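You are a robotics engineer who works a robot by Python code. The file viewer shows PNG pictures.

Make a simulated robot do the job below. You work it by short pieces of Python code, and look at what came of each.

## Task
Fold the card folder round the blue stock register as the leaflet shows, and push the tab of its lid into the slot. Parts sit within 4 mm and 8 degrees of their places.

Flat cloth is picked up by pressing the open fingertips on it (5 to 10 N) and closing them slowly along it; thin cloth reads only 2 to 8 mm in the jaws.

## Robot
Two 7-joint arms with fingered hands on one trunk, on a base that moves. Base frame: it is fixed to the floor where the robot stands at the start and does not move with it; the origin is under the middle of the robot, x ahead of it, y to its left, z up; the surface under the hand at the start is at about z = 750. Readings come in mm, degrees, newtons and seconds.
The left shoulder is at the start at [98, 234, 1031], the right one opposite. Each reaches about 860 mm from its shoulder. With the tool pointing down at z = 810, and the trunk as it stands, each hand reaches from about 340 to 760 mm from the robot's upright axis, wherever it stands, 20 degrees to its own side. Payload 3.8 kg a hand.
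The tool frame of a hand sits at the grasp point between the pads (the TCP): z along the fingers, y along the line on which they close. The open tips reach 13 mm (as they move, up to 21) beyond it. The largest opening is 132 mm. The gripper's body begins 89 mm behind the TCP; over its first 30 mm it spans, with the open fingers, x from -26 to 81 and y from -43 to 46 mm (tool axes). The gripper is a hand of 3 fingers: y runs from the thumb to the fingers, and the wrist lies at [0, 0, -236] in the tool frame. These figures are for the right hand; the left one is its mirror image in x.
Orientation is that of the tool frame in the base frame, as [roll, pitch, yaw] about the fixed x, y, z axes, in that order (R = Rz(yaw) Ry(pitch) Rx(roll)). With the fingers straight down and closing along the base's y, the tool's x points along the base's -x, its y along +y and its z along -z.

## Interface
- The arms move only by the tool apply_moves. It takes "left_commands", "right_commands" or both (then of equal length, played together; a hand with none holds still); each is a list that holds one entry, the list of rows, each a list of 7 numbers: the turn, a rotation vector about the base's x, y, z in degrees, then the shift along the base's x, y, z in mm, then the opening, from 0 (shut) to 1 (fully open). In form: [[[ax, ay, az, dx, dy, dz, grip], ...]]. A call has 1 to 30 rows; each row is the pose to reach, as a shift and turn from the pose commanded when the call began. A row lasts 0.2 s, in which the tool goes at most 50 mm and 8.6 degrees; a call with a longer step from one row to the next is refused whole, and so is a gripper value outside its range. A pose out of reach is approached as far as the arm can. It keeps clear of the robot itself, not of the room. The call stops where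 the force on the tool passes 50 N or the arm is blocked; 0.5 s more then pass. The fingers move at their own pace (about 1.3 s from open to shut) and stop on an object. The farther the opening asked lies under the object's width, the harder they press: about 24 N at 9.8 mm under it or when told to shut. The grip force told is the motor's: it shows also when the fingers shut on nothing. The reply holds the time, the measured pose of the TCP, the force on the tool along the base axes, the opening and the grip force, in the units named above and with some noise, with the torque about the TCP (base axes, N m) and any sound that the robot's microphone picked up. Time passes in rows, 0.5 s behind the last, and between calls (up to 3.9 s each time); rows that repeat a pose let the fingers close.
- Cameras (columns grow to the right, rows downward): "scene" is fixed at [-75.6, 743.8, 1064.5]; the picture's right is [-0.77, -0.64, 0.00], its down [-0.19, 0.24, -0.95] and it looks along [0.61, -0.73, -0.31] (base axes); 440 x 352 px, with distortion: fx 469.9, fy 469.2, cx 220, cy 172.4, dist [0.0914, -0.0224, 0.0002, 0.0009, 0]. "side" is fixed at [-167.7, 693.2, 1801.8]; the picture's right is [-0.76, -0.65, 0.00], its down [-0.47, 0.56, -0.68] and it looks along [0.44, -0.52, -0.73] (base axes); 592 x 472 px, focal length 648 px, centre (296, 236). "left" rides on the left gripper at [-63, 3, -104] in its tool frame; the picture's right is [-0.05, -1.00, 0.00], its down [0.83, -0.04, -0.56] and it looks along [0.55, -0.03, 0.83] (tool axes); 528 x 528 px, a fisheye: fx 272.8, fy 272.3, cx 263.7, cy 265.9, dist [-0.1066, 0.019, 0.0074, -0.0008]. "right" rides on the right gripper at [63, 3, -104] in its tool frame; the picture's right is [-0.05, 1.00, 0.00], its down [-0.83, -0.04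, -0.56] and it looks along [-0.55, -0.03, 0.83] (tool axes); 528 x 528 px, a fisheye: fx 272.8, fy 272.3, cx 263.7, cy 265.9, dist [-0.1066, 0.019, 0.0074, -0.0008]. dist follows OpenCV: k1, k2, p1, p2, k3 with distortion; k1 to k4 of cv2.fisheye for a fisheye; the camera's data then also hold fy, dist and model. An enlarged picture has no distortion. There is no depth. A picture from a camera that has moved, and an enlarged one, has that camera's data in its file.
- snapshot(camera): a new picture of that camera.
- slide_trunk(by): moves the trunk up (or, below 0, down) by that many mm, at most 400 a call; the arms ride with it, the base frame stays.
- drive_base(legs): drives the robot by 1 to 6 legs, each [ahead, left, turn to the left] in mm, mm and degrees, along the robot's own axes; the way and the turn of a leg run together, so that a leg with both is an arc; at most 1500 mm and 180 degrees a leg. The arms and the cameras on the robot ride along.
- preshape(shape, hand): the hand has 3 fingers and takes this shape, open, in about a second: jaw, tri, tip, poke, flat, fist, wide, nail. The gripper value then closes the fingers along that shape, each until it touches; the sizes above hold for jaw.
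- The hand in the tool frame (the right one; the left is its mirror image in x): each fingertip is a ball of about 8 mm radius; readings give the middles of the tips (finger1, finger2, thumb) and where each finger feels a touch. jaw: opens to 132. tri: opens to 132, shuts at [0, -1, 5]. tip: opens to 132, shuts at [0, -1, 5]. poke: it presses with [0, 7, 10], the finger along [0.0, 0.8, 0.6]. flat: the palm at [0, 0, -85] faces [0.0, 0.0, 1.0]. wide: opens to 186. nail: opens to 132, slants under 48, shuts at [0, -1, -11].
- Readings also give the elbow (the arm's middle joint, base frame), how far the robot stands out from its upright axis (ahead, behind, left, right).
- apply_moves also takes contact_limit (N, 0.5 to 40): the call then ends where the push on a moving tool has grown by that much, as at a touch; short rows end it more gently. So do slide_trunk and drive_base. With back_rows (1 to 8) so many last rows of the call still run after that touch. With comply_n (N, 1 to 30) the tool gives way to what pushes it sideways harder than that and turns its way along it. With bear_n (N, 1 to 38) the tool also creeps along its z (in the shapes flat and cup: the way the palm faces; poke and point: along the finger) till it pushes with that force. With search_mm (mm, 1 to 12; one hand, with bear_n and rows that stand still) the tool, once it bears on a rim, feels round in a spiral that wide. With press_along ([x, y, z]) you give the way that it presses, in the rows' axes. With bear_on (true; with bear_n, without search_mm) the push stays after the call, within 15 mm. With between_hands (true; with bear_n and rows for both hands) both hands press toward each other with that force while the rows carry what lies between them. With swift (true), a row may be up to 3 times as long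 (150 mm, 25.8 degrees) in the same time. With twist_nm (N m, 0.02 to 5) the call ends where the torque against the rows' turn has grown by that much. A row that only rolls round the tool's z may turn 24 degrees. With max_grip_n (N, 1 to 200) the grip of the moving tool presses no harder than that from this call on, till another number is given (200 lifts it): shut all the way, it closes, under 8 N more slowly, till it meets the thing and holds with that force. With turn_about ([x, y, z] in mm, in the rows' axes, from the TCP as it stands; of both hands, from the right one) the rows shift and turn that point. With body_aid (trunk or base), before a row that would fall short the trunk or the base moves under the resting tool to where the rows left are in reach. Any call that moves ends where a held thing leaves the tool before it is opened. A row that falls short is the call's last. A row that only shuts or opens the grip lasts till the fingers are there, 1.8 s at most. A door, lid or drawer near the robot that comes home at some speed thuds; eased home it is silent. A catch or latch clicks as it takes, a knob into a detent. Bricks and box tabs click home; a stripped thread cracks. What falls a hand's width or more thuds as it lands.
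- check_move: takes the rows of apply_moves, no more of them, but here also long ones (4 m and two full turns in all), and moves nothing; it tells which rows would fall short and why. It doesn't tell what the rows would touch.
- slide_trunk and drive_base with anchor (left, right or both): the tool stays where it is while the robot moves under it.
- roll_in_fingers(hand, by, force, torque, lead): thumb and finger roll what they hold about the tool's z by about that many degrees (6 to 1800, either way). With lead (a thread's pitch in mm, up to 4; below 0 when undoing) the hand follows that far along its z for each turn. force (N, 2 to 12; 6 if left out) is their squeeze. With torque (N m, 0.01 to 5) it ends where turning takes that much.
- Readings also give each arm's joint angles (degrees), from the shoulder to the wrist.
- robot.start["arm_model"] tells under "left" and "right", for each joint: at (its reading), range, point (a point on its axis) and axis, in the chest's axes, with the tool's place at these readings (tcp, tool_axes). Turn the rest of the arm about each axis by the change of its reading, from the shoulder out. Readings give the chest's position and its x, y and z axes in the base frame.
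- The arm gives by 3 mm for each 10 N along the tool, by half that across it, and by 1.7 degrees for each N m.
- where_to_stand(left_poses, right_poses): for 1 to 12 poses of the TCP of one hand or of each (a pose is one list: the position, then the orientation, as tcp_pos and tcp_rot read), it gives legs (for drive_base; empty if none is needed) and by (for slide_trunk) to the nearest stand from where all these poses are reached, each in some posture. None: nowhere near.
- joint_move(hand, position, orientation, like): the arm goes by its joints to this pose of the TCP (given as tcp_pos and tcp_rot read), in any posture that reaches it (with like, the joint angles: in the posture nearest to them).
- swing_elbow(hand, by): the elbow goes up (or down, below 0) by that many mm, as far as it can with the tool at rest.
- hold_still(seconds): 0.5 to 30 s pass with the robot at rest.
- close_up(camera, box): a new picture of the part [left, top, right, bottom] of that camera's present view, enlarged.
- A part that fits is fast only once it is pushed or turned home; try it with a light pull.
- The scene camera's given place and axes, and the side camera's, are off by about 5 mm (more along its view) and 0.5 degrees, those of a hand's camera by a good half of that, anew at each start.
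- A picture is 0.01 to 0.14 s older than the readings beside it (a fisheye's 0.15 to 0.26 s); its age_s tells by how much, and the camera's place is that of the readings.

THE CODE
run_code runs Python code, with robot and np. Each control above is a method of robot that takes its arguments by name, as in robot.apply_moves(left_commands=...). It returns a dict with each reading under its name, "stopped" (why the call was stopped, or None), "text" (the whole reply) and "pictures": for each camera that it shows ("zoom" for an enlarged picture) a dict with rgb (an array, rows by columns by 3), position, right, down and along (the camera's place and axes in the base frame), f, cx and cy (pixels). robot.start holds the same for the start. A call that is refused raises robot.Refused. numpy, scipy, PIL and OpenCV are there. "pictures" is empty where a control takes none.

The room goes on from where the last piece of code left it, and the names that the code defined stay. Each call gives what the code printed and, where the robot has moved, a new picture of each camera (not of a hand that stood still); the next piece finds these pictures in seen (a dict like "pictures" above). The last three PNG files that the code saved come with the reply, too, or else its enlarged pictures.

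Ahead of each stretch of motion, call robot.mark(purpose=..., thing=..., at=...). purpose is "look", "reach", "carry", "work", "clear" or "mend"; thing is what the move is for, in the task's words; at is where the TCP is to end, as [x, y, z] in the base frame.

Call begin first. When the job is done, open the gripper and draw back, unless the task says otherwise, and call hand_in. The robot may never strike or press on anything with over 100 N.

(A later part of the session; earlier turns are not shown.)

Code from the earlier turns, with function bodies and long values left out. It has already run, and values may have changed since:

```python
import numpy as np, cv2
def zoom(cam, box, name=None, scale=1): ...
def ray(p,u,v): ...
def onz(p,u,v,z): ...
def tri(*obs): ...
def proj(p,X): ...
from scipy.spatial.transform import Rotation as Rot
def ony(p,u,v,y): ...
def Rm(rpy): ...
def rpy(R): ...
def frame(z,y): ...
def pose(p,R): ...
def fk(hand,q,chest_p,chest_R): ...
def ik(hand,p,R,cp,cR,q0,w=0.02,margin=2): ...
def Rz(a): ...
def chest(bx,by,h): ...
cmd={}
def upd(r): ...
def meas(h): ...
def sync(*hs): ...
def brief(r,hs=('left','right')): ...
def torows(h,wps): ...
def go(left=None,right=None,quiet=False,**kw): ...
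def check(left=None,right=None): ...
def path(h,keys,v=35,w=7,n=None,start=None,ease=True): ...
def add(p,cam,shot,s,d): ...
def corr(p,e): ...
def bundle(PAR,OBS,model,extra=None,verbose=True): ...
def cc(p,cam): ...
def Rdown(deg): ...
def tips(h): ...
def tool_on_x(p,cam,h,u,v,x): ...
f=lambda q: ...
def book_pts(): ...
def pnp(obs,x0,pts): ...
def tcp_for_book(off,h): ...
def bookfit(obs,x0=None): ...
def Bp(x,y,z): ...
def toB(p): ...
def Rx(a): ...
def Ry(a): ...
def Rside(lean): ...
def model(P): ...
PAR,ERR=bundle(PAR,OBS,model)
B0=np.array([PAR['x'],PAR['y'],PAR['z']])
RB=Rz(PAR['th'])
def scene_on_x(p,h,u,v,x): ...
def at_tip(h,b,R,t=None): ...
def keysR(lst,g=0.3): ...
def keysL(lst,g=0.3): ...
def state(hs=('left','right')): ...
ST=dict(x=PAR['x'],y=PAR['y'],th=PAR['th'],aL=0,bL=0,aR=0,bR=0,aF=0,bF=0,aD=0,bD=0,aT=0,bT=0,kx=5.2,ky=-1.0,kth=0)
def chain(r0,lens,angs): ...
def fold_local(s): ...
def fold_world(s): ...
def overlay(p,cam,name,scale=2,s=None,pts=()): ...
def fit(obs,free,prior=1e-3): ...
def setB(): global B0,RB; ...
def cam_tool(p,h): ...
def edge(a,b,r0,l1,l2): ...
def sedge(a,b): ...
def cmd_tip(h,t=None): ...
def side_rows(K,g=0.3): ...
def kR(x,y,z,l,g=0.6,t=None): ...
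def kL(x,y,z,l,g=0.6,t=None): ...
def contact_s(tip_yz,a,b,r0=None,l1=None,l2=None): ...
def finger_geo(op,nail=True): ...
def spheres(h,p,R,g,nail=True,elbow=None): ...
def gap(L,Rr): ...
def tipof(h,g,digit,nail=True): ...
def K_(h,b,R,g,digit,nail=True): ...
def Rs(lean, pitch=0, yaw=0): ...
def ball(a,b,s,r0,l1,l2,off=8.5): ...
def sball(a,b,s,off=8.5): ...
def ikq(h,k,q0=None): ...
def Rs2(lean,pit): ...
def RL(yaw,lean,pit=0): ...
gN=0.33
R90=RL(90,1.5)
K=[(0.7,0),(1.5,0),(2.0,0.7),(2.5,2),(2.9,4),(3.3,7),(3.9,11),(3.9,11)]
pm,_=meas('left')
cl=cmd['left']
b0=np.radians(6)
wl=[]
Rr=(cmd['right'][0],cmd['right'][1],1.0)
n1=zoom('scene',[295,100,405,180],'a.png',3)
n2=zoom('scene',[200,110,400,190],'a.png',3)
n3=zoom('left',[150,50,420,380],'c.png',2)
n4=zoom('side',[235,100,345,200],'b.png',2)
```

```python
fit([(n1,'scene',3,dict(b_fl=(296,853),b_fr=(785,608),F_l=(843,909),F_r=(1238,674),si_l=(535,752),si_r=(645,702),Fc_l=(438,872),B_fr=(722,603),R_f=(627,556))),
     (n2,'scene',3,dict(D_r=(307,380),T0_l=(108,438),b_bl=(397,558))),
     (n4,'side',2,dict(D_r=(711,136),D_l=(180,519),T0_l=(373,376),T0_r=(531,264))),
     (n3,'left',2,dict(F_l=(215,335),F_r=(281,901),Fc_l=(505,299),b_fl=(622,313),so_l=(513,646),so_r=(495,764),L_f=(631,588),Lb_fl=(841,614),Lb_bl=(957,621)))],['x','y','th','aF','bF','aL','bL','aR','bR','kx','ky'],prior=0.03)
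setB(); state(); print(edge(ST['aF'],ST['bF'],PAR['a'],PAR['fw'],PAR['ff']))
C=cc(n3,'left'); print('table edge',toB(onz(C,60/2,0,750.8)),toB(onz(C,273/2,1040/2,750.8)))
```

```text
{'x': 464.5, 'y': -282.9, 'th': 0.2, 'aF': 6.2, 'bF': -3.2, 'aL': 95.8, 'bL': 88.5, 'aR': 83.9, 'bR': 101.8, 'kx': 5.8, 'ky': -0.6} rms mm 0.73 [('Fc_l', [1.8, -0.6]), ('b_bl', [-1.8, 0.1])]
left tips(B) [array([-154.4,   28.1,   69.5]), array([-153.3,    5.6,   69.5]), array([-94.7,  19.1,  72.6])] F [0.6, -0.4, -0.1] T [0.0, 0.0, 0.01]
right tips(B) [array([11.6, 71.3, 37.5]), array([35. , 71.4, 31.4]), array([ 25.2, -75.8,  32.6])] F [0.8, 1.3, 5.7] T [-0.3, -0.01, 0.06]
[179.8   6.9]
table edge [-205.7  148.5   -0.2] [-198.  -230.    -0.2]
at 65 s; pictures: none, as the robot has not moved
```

```python
Rr=(cmd['right'][0]+[0,0,-2],cmd['right'][1],1.0)
def RL2(yaw,lean,pit=0): return RB@Ry(-pit)@Rz(yaw)@Rx(-lean)@Rdown(90)
res=[]
for yaw in (90,70,50,30,10):
  for lean in (5,15,25,35):
    for pit in (0,10,20,30):
      for y in (20,50,75):
        for g in (gN,):
            R=RL2(yaw,lean,pit); L=K_('left',(-42,y,41),R,g,'f'); gp=gap(L,Rr)
            if gp[0]>8:
                q,e,er,w=ikq('left',L)
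                if e<0.3 and er<0.3:
                    Cc,rr,nn=spheres('left',*L); Cb=(Cc-B0)@RB; i=(Cb[:,2]-rr).argmin()
                    res.append((abs(90-yaw)+lean+pit,yaw,lean,pit,y,gp,q.tolist(),w.tolist(),nn[i],Cb[i].round(0).tolist()))
for x in sorted(res,key=lambda t:t[0])[:25]: print(x)
```

```text
(55, 90, 25, 30, 50, (9.5, 'th_dist', 'f_prox'), [109.0, 45.0, -87.0, 134.0, -155.0, 105.0, 111.0], [-210.0, 50.0, 195.0], 'f_mid', [-63.0, 38.0, 30.0])
(55, 90, 25, 30, 75, (16.3, 'th_dist', 'f_mid'), [106.0, 50.0, -85.0, 138.0, -156.0, 103.0, 109.0], [-210.0, 75.0, 195.0], 'f_mid', [-63.0, 63.0, 30.0])
(55, 90, 35, 20, 50, (9.5, 'th_dist', 'f_prox'), [109.0, 45.0, -87.0, 134.0, -155.0, 105.0, 111.0], [-210.0, 50.0, 195.0], 'f_mid', [-63.0, 38.0, 30.0])
(55, 90, 35, 20, 75, (16.3, 'th_dist', 'f_mid'), [106.0, 50.0, -85.0, 138.0, -156.0, 103.0, 109.0], [-210.0, 75.0, 195.0], 'f_mid', [-63.0, 63.0, 30.0])
(65, 90, 35, 30, 50, (19.4, 'th_dist', 'f_prox'), [118.0, 41.0, -102.0, 136.0, -162.0, 109.0, 124.0], [-234.0, 50.0, 163.0], 'f_mid', [-61.0, 38.0, 26.0])
(65, 90, 35, 30, 75, (25.7, 'th_dist', 'f_mid'), [122.0, 44.0, -109.0, 139.0, -162.0, 106.0, 129.0], [-234.0, 75.0, 163.0], 'f_mid', [-61.0, 63.0, 26.0])
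(75, 70, 25, 30, 75, (12.6, 'th_dist', 'f_prox'), [105.0, 55.0, -85.0, 140.0, -158.0, 92.0, 89.0], [-206.0, 98.0, 197.0], 'f_mid', [-65.0, 72.0, 28.0])
(75, 70, 35, 20, 50, (10.0, 'th_prox', 'cam'), [105.0, 53.0, -84.0, 138.0, -159.0, 90.0, 91.0], [-204.0, 86.0, 197.0], 'f_mid', [-66.0, 47.0, 29.0])
(75, 70, 35, 20, 75, (13.0, 'th_dist', 'f_prox'), [102.0, 58.0, -82.0, 141.0, -160.0, 88.0, 88.0], [-204.0, 111.0, 197.0], 'f_mid', [-66.0, 72.0, 29.0])
(75, 30, 15, 0, 75, (13.4, 'th_prox', 'cam'), [103.0, 55.0, -63.0, 113.0, -99.0, 81.0, 20.0], [-57.0, 101.0, 266.0], 'f_dist', [-52.0, 69.0, 41.0])
(85, 70, 35, 30, 50, (15.5, 'th_mid', 'cam'), [145.0, 34.0, -132.0, 139.0, -162.0, 87.0, 137.0], [-228.0, 86.0, 167.0], 'f_mid', [-63.0, 47.0, 25.0])
(85, 50, 15, 30, 75, (8.6, 'th_prox', 'cam'), [109.0, 57.0, -82.0, 135.0, -141.0, 84.0, 66.0], [-174.0, 94.0, 225.0], 'f_mid', [-67.0, 81.0, 32.0])
(85, 50, 25, 20, 75, (11.2, 'th_mid', 'f_prox'), [104.0, 62.0, -77.0, 136.0, -140.0, 75.0, 62.0], [-165.0, 119.0, 227.0], 'f_mid', [-67.0, 81.0, 33.0])
(85, 50, 35, 10, 75, (9.0, 'th_mid', 'f_prox'), [99.0, 66.0, -72.0, 136.0, -138.0, 67.0, 60.0], [-156.0, 142.0, 226.0], 'f_mid', [-67.0, 81.0, 33.0])
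(85, 30, 5, 20, 75, (12.0, 'th_prox', 'cam'), [112.0, 53.0, -76.0, 122.0, -115.0, 84.0, 35.0], [-115.0, 66.0, 256.0], 'f_dist', [-52.0, 69.0, 37.0])
(85, 30, 15, 10, 75, (9.8, 'th_prox', 'cam'), [106.0, 58.0, -69.0, 121.0, -110.0, 76.0, 28.0], [-96.0, 101.0, 260.0], 'f_dist', [-52.0, 69.0, 39.0])
(85, 30, 25, 0, 75, (10.9, 'th_prox', 'cam'), [99.0, 61.0, -62.0, 120.0, -103.0, 70.0, 21.0], [-76.0, 134.0, 258.0], 'f_mid', [-64.0, 90.0, 42.0])
(95, 50, 25, 30, 75, (16.1, 'th_prox', 'cam'), [104.0, 60.0, -83.0, 140.0, -156.0, 80.0, 69.0], [-196.0, 119.0, 203.0], 'f_mid', [-65.0, 81.0, 29.0])
(95, 50, 35, 20, 75, (20.4, 'th_dist', 'f_prox'), [99.0, 65.0, -77.0, 141.0, -155.0, 71.0, 66.0], [-186.0, 142.0, 203.0], 'f_mid', [-65.0, 81.0, 29.0])
(95, 30, 5, 30, 20, (8.4, 'cam', 'cam'), [118.0, 43.0, -85.0, 122.0, -125.0, 85.0, 48.0], [-151.0, 11.0, 240.0], 'f_mid', [-65.0, 33.0, 38.0])
(95, 30, 5, 30, 50, (14.5, 'th_prox', 'cam'), [117.0, 48.0, -84.0, 126.0, -126.0, 85.0, 46.0], [-151.0, 41.0, 240.0], 'f_mid', [-65.0, 63.0, 38.0])
(95, 30, 5, 30, 75, (15.5, 'th_prox', 'cam'), [115.0, 53.0, -83.0, 129.0, -126.0, 84.0, 44.0], [-151.0, 66.0, 240.0], 'f_mid', [-65.0, 88.0, 38.0])
(95, 30, 15, 20, 75, (9.4, 'th_prox', 'cam'), [109.0, 59.0, -76.0, 129.0, -122.0, 75.0, 37.0], [-133.0, 101.0, 248.0], 'f_mid', [-65.0, 89.0, 38.0])
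(95, 30, 35, 0, 75, (12.0, 'th_prox', 'cam'), [95.0, 67.0, -62.0, 125.0, -108.0, 58.0, 22.0], [-94.0, 166.0, 243.0], 'f_mid', [-64.0, 90.0, 38.0])
(95, 10, 5, 10, 75, (9.1, 'palm', 'cam'), [109.0, 51.0, -71.0, 115.0, -103.0, 85.0, 7.0], [-80.0, 65.0, 265.0], 'f_dist', [-54.0, 73.0, 39.0])
at 65 s; pictures: none, as the robot has not moved
```

```python
sync('left'); cmd['left']=(cmd['left'][0],R90)
Rst=RL2(52,8)
def tipL(d):  # measured tool coordinates in the nail shape
    return np.array({'f-':(-12,28.6,-10.8),'f+':(12,28.6,-10.8),'th':(0,-30.6,-12.4)}[d],float)
def KL(b,R,d='f-',g=None): return (Bp(*b)-R@tipL(d),R,gN if g is None else g)
keys=[KL((-184,55,45),RL2(68,5)),KL((-193,70,16),Rst),KL((-192,70,8.3),Rst)]
wl=path('left',keys,v=22,w=6)
print(len(wl),ikq('left',wl[-1])); c=check(left=wl)
cr=cmd['right']; wr=[(cr[0]+[0,0,-2.2*min(1,(i+1)/3)],cr[1],1.0) for i in range(len(wl))]
robot.mark(purpose='mend',thing='front flap of the card folder',at=[float(v) for v in wl[-1][0]])
r=go(left=wl,right=wr,quiet=True); state()
r=go(left=[KL((-192+d,70,8.3),Rst) for d in (2,3.5,5,6.5,8,9.5)],contact_limit=2.5); state()
n1=zoom('scene',[315,125,395,180],'a.png',3)
n3=zoom('left',[130,170,300,340],'c.png',2)
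```

```text
9 (array([ 103.,   47.,  -71.,  137., -107.,   91.,   72.]), np.float64(0.0), np.float64(0.0), array([-202.,   62.,  236.]))
every row is in reach
left fingertips at the last pose, as now bent (base frame): [[273.0, -214.0, 760.0], [259.0, -234.0, 760.0], [312.0, -260.0, 769.0]]
left tips(B) [array([-191.5,   70. ,    8.4]), array([-206.6,   52.4,    9. ]), array([-151.8,   25.6,   18.6])] F [-0.2, -0.2, -0.9] T [0.04, 0.02, 0.02]
right tips(B) [array([11.5, 69.5, 36.7]), array([35. , 69.6, 30.7]), array([ 25.2, -77.6,  32.3])] F [-0.5, 0.6, 10.1] T [-0.39, -0.06, 0.03]
t 69.4 stopped: stopped in row 6 (left hand): the force on the tool changed by as much as was asked; the commanded pose now lies on the row's line, as far along as the tool got
  left [296.8, -242.3, 755.0] [-171.8, 0.1, -127.8] F [-0.7, 0.3, 0.2] open 43.3 gf 0.1 tips [[-11.7, 31.2, -10.5], [12.2, 29.8, -11.3], [-0.7, -30.6, -12.4]] q [100.6, 47.3, -69.7, 135.1, -107.3, 92.1, 69.9]
  | left_touch: [[-16.2, 25.9, -9.2], -, -]
  | right_touch: [-, [-14.8, 75.5, 12.3], [-4.6, -80.1, 11.5]]
  | left joints allow a turn about the tool's z of: [250.0, -110.0]
  | stopped in row 6 (left hand): the force on the tool changed by as much as was asked; the commanded pose now lies on the row's line, as far along as the tool got
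left tips(B) [array([-185.9,   70.2,   10. ]), array([-199.6,   50.6,   10.9]), array([-144.7,   24.1,   20.6])] F [-0.7, 0.3, 0.2] T [-0.03, 0.0, 0.07]
right tips(B) [array([11.5, 69.7, 37. ]), array([34.6, 69.6, 30.8]), array([ 25. , -76.6,  32.3])] F [1.7, 0.4, 3.0] T [-0.07, -0.04, -0.02]
at 69 s; pictures: scene, left, side, a.png, c.png
```

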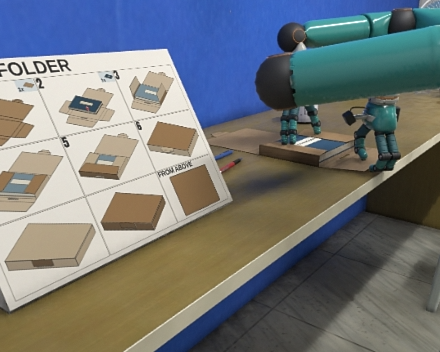

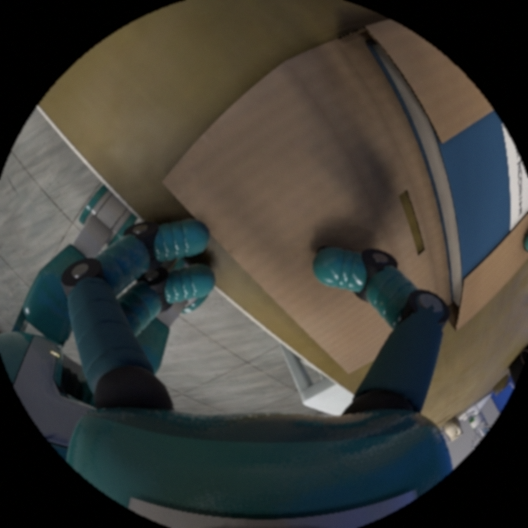

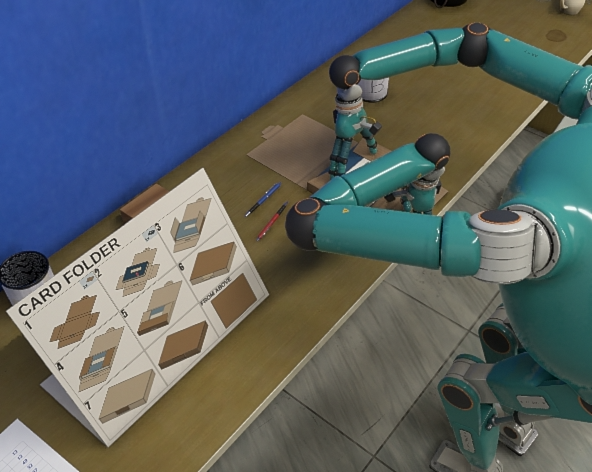

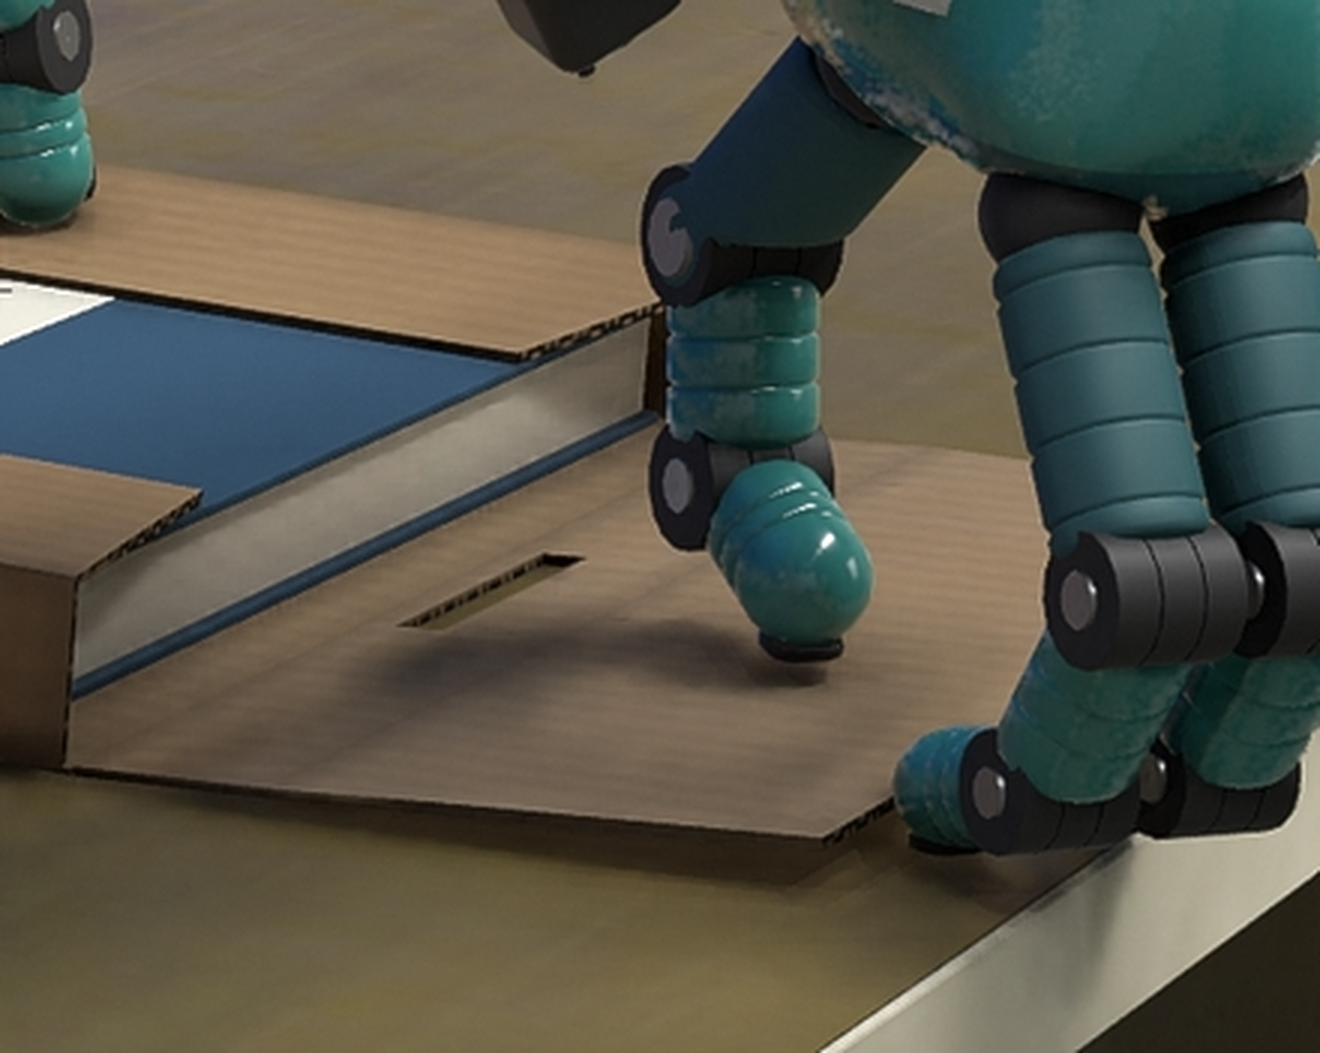

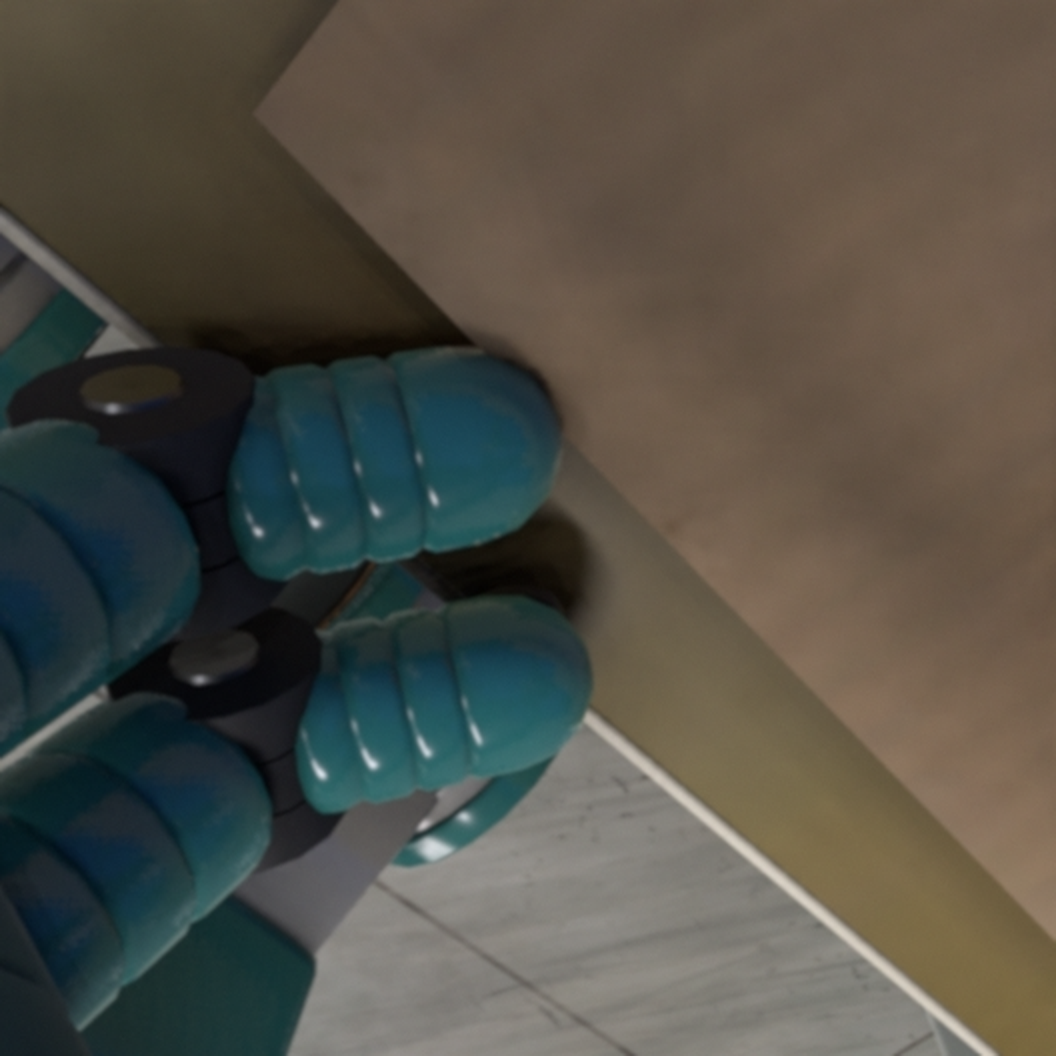

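```python
sync(); cmd['left']=(cmd['left'][0],Rst); cmd['right']=(cmd['right'][0],wr[-1][1])
t0=toB(cmd['left'][0]+Rst@tipL('f-')); print(t0)
f0=np.radians(5); wl=[]
K=[(5,1.0,0),(5.5,2.0,0),(7.5,2.3,0),(11,2.3,0),(16,2.3,.05),(22,2.3,.1),(29,2.3,.2),(36,2.3,.3),(43,2.5,.4),(50,3.3,.5),(57,5,.6),(63,7.5,.65),(68,10,.7)]
for f,I,u in K:
    t=np.radians(f); r_=99-I
    b=t0+np.array([99*np.cos(f0)-r_*np.cos(t),0,r_*np.sin(t)-99*np.sin(f0)])
    wl.append(KL(b,RL2(52-27*u,8+12*u,10*u*u)))
cr=cmd['right']; wr=[(cr[0]+[0,0,-2.2],cr[1],1.0)]*len(wl)
print([gap(k,wr[0])[0] for k in wl]); c=check(left=wl)
robot.mark(purpose='work',thing='front flap of the card folder',at=[float(v) for v in wl[-1][0]])
r=go(left=wl,right=wr); state()
n1=zoom('scene',[285,90,405,180],'a.png',3)
```

```text
[-183.7   68.9   10.7]
[109.4, 108.1, 105.5, 101.2, 95.8, 89.1, 82.5, 76.3, 70.5, 64.7, 59.0, 52.0, 46.5]
every row is in reach
left fingertips at the last pose, as now bent (base frame): [[344.0, -212.0, 833.0], [325.0, -226.0, 831.0], [365.0, -268.0, 853.0]]
t 72.5 stopped: None
  left [351.8, -245.7, 830.6] [-160.8, 4.2, -146.6] F [-2.1, -0.8, -0.8] open 41.3 gf 0.1 tips [[-11.2, 26.2, -10.7], [12.2, 29.8, -11.3], [-0.7, -30.6, -12.4]] q [105.2, 55.6, -60.3, 134.6, -103.3, 87.3, 43.5]
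  right [489.4, -285.1, 789.0] [179.2, -11.6, -179.0] F [0.3, 0.6, 4.3] open 131.4 gf 0.0 tips [[11.9, 73.6, 4.7], [-12.0, 73.5, 5.2], [0.1, -73.2, 3.9]] q [119.0, 35.2, -80.1, 70.0, 103.8, -91.1, -30.0]
  | left_touch: [[-17.1, 22.8, -12.0], -, -]
  | right_touch: [-, [-14.8, 78.2, 11.5], [-5.0, -80.6, 11.1]]
  | left joints allow a turn about the tool's z of: [220.0, -130.0]
  | right joints allow a turn about the tool's z of: [220.0, -140.0]
left tips(B) [array([-118.8,   67.3,   81.9]), array([-140.2,   57.5,   79.6]), array([-99.7,  16.3, 101.4])] F [-2.1, -0.8, -0.8] T [0.02, 0.02, 0.05]
right tips(B) [array([11.5, 71.2, 36.8]), array([34.8, 71.5, 31.5]), array([ 24.9, -75.4,  33.2])] F [0.3, 0.6, 4.3] T [-0.17, -0.02, 0.06]
at 73 s; pictures: scene, left, side, a.png
```

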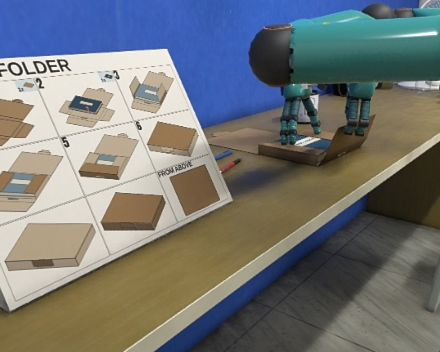

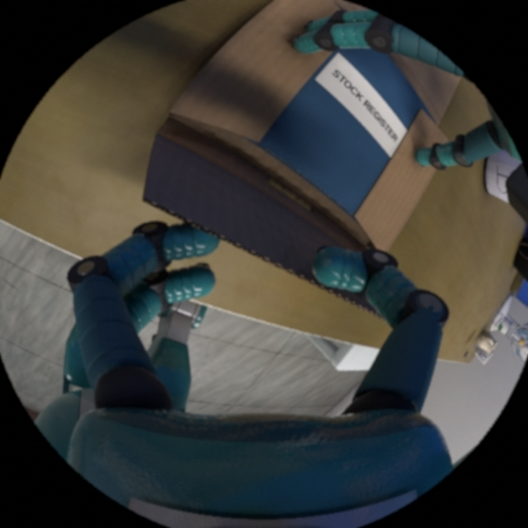

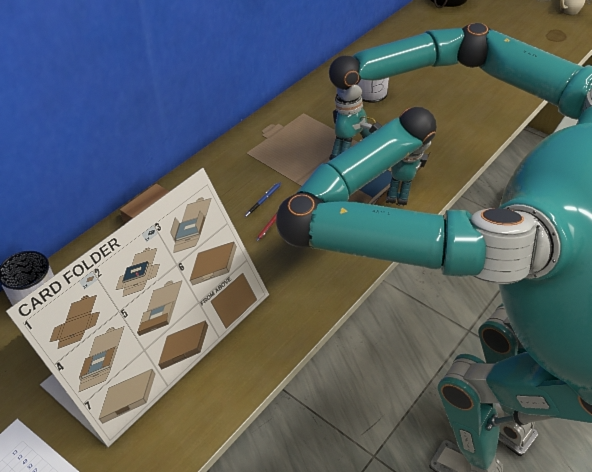

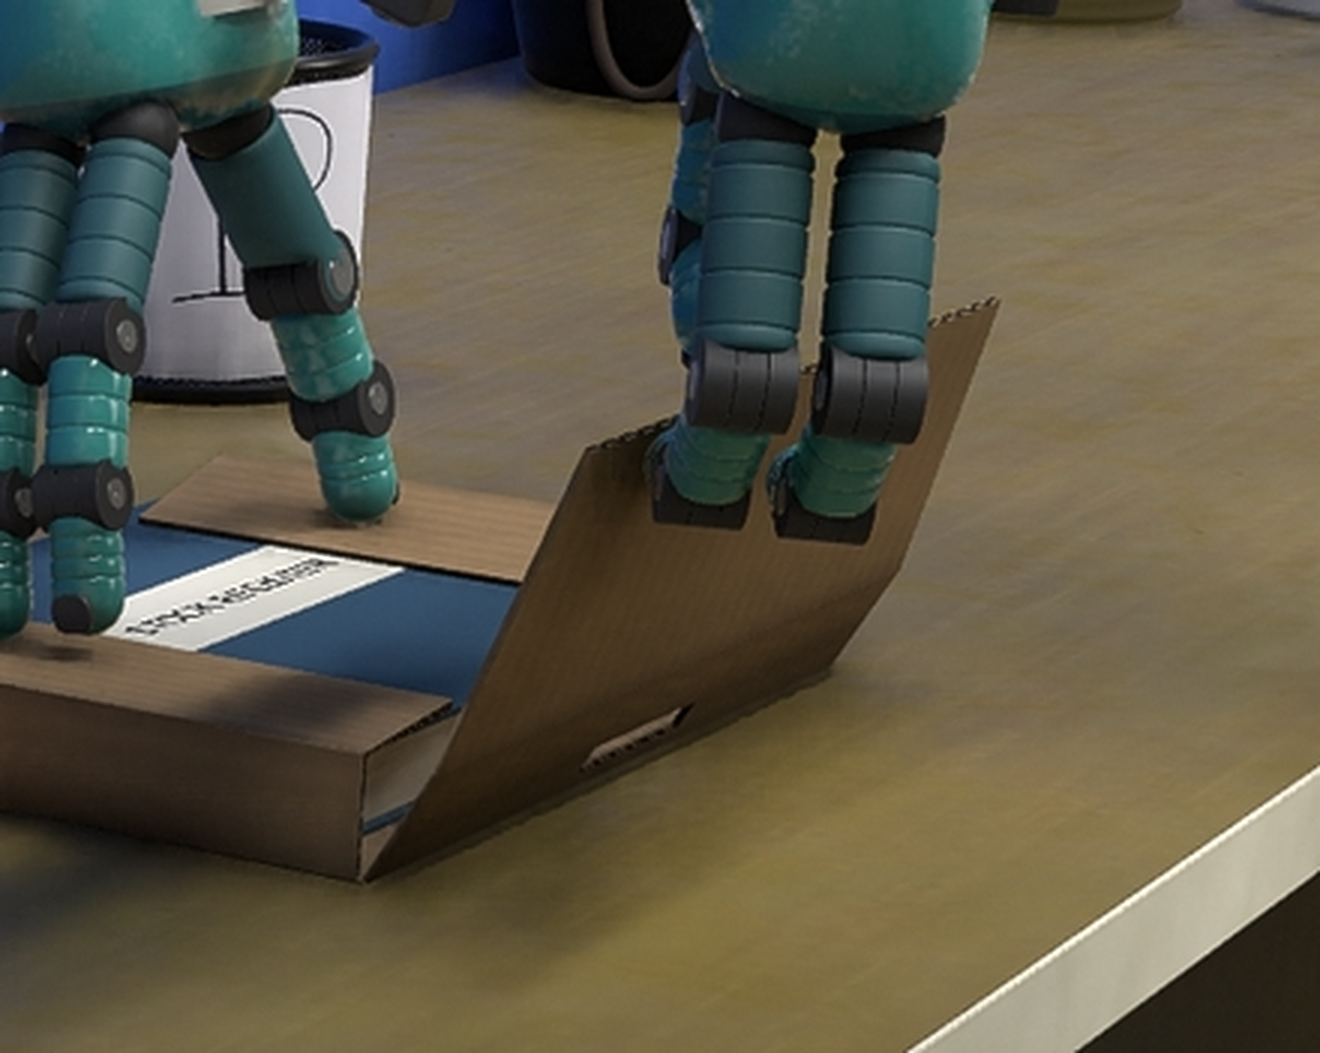

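```python
ST.update(aF=60,bF=12)
SL=seen['left']
fit([(n1,'scene',3,dict(b_fl=(364,880),b_fr=(831,668),F_l=(584,451),F_r=(998,299),Fc_l=(440,769),Fc_r=(897,572),R_b=(139,520),Lc_f=(364,756))),
     (SL,'left',1,dict(F_l=(143,200)))],['x','y','th','aF','bF'],prior=0.03)
setB(); state()
def fball(a,b,s,off=8.8): return ball(a,b,s,PAR['a'],PAR['fw'],PAR['ff'],off)
t=toB(tips('left')[0]); tc=toB(cmd['left'][0]+cmd['left'][1]@tipL('f-')); print(t,tc,contact_s((-t[0],t[2]),ST['aF'],ST['bF'],PAR['a'],PAR['fw'],PAR['ff']))
overlay(n1,'scene','a.png',3)
```

```text
{'x': 467.1, 'y': -282.5, 'th': -0.6, 'aF': 57.5, 'bF': 15.5} rms mm 1.13 [('b_fr', [-1.4, -1.6]), ('Fc_r', [1.7, -2.4]), ('Lc_f', [0.7, -1.7])]
left tips(B) [array([-122.3,   65.3,   81.9]), array([-143.6,   55.2,   79.6]), array([-102.5,   14.6,  101.4])] F [-2.1, -0.8, -0.8] T [0.02, 0.02, 0.05]
right tips(B) [array([ 7.9, 70.9, 36.8]), array([31.2, 71.4, 31.5]), array([ 23.2, -75.6,  33.2])] F [0.3, 0.6, 4.3] T [-0.17, -0.02, 0.06]
[-122.3   65.3   81.9] [-121.9   67.    84.6] (np.float64(7.408478096115573), np.float64(7.116376899101504))
at 73 s; pictures: a.png
```

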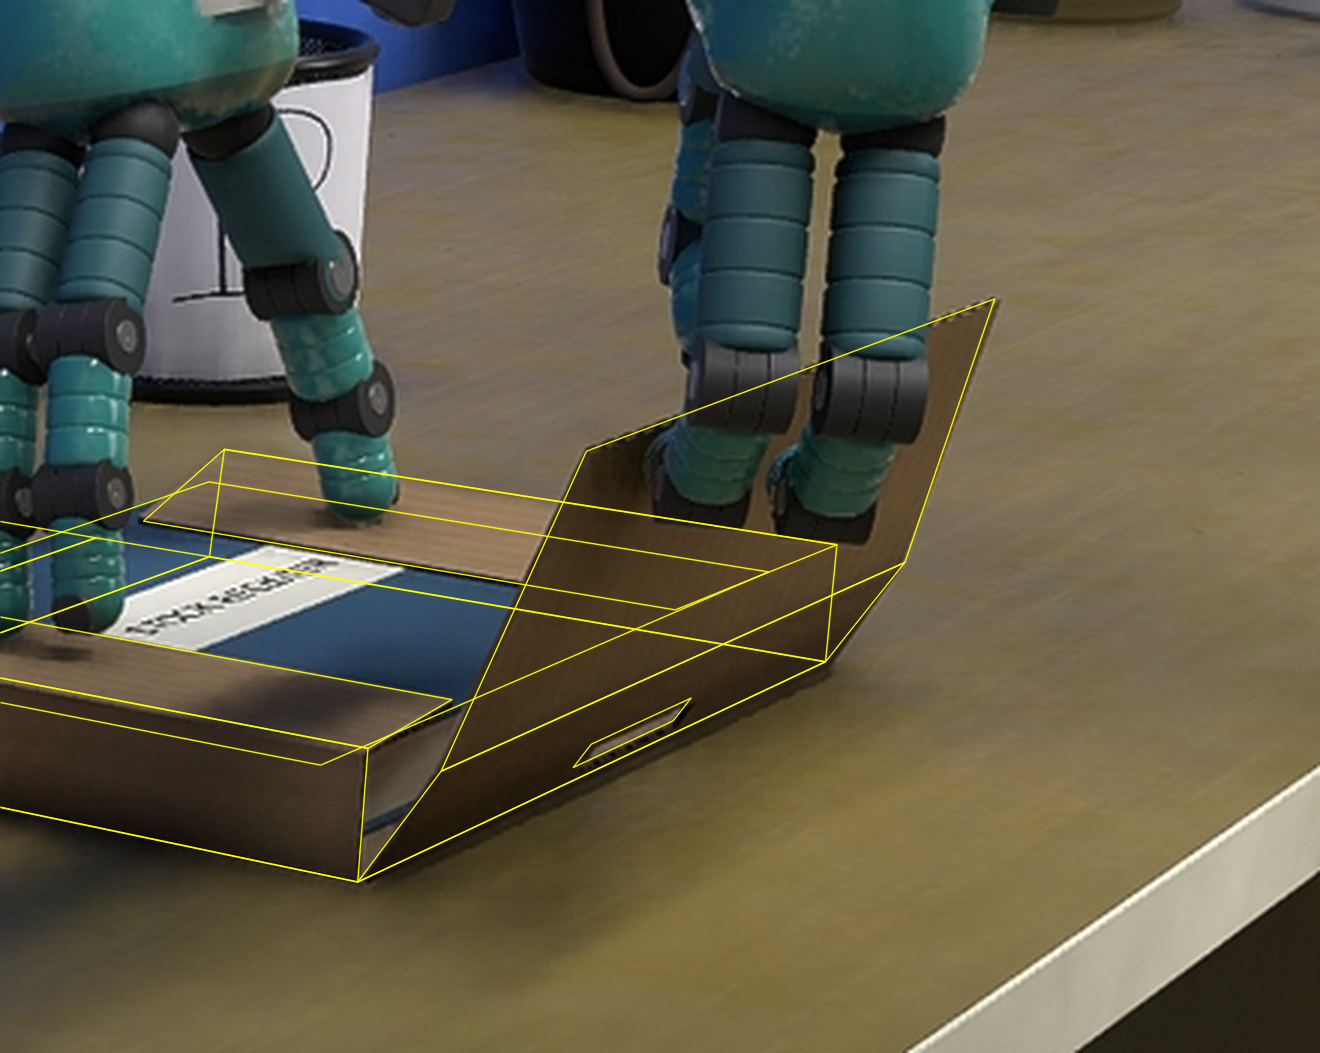

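```python
cmd['left']=(cmd['left'][0]+RB@[0,-1,-2.2],cmd['left'][1])
K=np.array([(61,20,8.5),(66,26,10.5),(71,33,12.5),(76,41,15),(80,49,17.5),(83,57,20),(86,64,22),(88,70,23.5),(89,75,25),(89,75,25)],float)
wl=[]
for i,(a,b,s) in enumerate(K):
    u=min(1,(i+1)/9); r_,z=fball(a,b,s)
    wl.append(KL((-r_,66+4*u,z),RL2(33-8*u,16.4-1.4*u,4.9-2*u)))
Rr=(cmd['right'][0],cmd['right'][1],1.0); print([gap(k,Rr) for k in wl[-4:]]); c=check(left=wl)
robot.mark(purpose='work',thing='front flap of the card folder',at=[float(v) for v in wl[-1][0]])
if min(gap(k,Rr)[0] for k in wl)>6:
    r=go(left=wl); state()
    n1=zoom('scene',[275,90,395,180],'a.png',3)
```

```text
[(-4.6, 'th_prox', 'cam'), (-1.1, 'th_prox', 'cam'), (2.4, 'th_prox', 'cam'), (2.4, 'th_prox', 'cam')]
every row is in reach
left fingertips at the last pose, as now bent (base frame): [[425.0, -212.0, 803.0], [402.0, -219.0, 801.0], [436.0, -268.0, 819.0]]
at 73 s; pictures: scene, side
```

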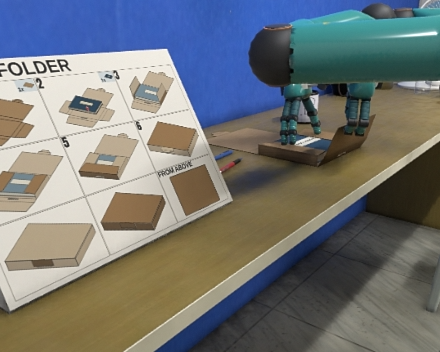

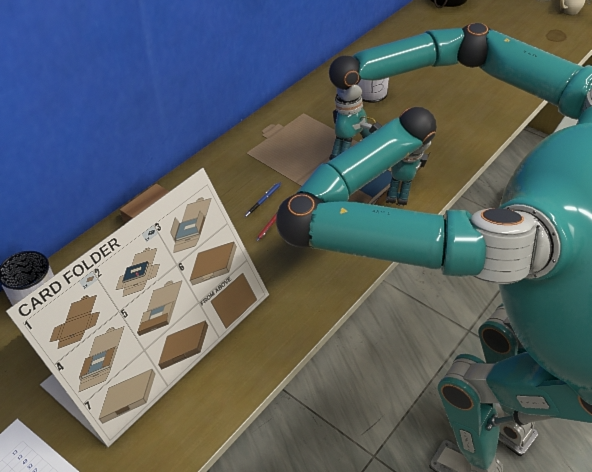

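```python
cr=cmd['right']; Tr=[cr[0]+cr[1]@np.array(t) for t in ([-12,73.8,5],[0,-73.8,4])]
ax=(Tr[0]-Tr[1])/np.linalg.norm(Tr[0]-Tr[1]); piv=Tr[1]+[0,0,-7]
wl=[];wr=[]
for i,(a,b,s) in enumerate(K):
    u=min(1,(i+1)/9); v=min(1,(i+1)/6); r_,z=fball(a,b,s)
    wl.append(KL((-r_,66+5*u,z),RL2(33-14*v,16.4-1.4*u,4.9-2*u)))
    Q=Rot.from_rotvec(ax*np.radians(11*v)).as_matrix(); wr.append((piv+Q@(cr[0]-piv)+[0,0,-0.8*v],Q@cr[1],1.0))
print([gap(a,b)[0] for a,b in zip(wl,wr)], ikq('right',wr[-1])); c=check(left=wl,right=wr)
if min(gap(a,b)[0] for a,b in zip(wl,wr))>8 and 'every row' in c['text']:
    robot.mark(purpose='work',thing='front flap of the card folder',at=[float(v) for v in wl[-1][0]])
    r=go(left=wl,right=wr); state()
    n1=zoom('scene',[275,90,395,180],'a.png',3)
```

```text
[46.6, 39.7, 32.6, 26.3, 24.4, 26.8, 24.9, 25.1, 26.6, 26.6] (array([ 118.,   29.,  -78.,   52.,  110., -100.,  -40.]), np.float64(0.0), np.float64(0.0), array([117.,  -9., 253.]))
every row is in reach
left fingertips at the last pose, as now bent (base frame): [[425.0, -211.0, 803.0], [401.0, -216.0, 801.0], [430.0, -268.0, 819.0]]
right fingertips at the last pose, as now bent (base frame): [[478.0, -212.0, 788.0], [500.0, -211.0, 779.0], [491.0, -359.0, 780.0]]
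t 75.0 stopped: None
  left [423.8, -242.3, 802.2] [-164.7, 3.4, -159.4] F [-1.6, -1.8, 6.9] open 46.8 gf 7.8 tips [[-12.5, 29.5, -15.7], [11.8, 26.5, -12.0], [-0.7, -35.6, -9.0]] q [103.3, 54.7, -62.7, 116.2, -99.5, 82.0, 13.4]
  right [491.5, -286.1, 789.6] [178.1, -22.6, -178.9] F [0.0, -0.7, 8.3] open 131.5 gf 0.1 tips [[11.9, 73.6, 4.7], [-11.4, 75.8, 5.1], [-0.3, -74.9, 5.1]] q [117.9, 28.5, -78.4, 52.1, 109.8, -100.0, -40.0]
  | left_touch: [[-15.6, 24.1, -9.7], -, [4.6, -34.8, -2.3]]
  | right_touch: [-, [-15.4, 80.9, 10.9], [-5.1, -83.0, 10.5]]
  | left joints allow a turn about the tool's z of: [180.0, -160.0]
  | right joints allow a turn about the tool's z of: [220.0, -130.0]
left tips(B) [array([-44.2,  74.5,  59.3]), array([-65.3,  62.2,  55.1]), array([-32.5,   9.8,  69.3])] F [-1.6, -1.8, 6.9] T [0.67, 0.09, 1.19]
right tips(B) [array([10.4, 69.9, 41.1]), array([31.8, 72.8, 31.8]), array([ 23.9, -78.1,  31.5])] F [0.0, -0.7, 8.3] T [-0.09, -0.06, -0.25]
at 75 s; pictures: scene, right, left, side, a.png
```

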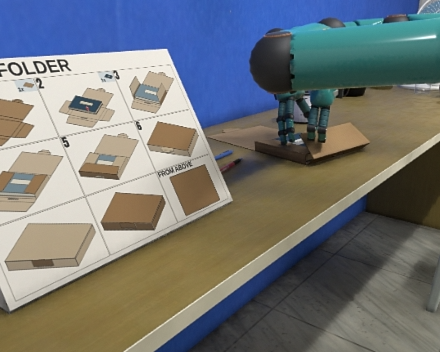

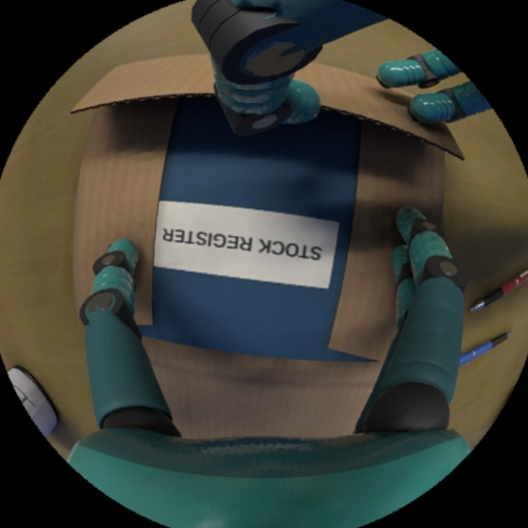

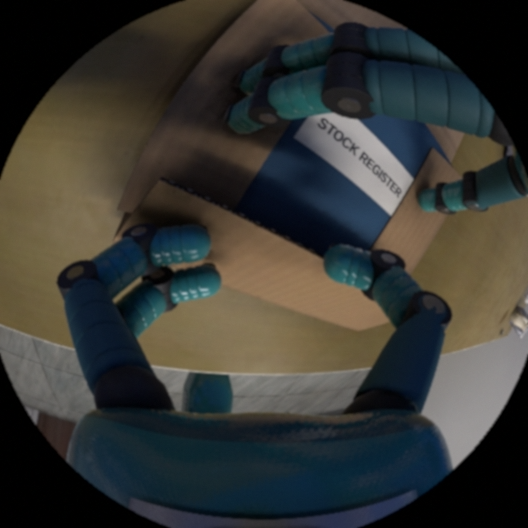

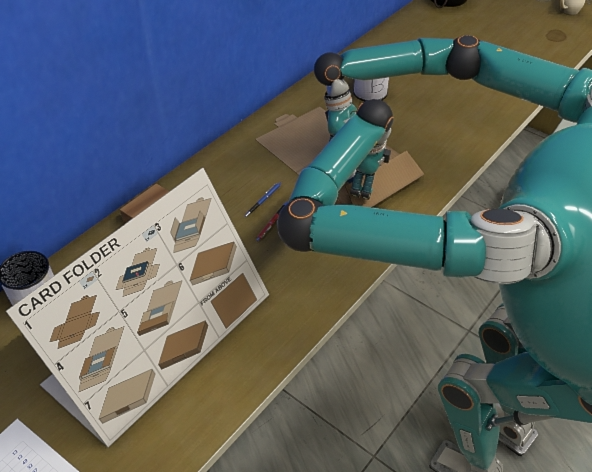

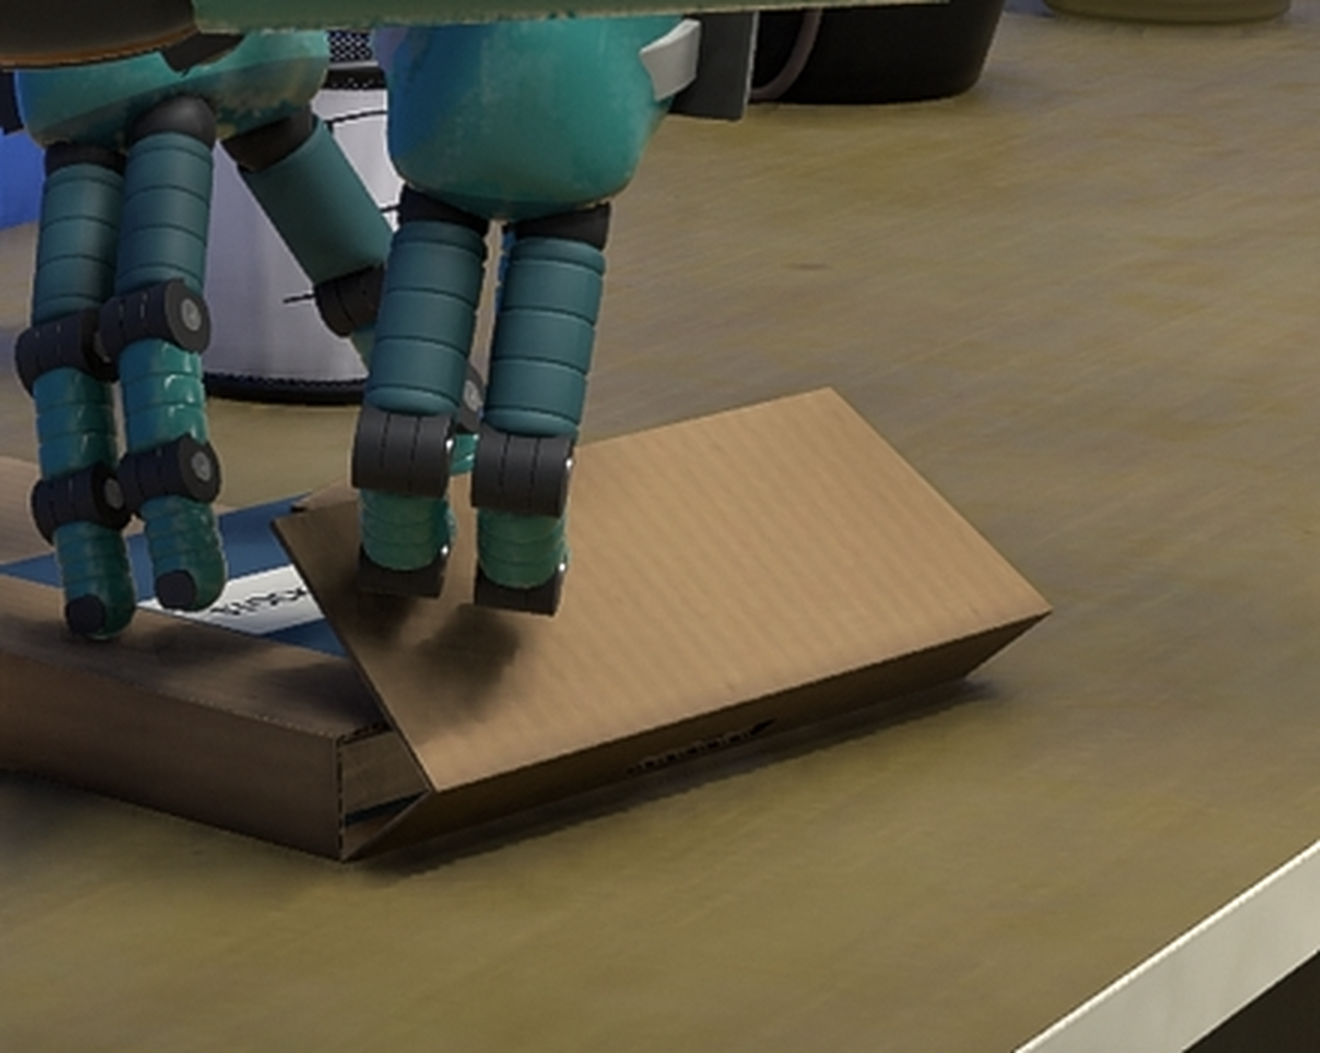

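```python
n2=zoom('side',[240,100,440,230],'b.png',2)
n3=zoom('right',[60,30,470,420],'c.png',2)
n4=zoom('scene',[200,105,400,190],'a.png',3)
```

```text
at 75 s; pictures: b.png, c.png, a.png
```

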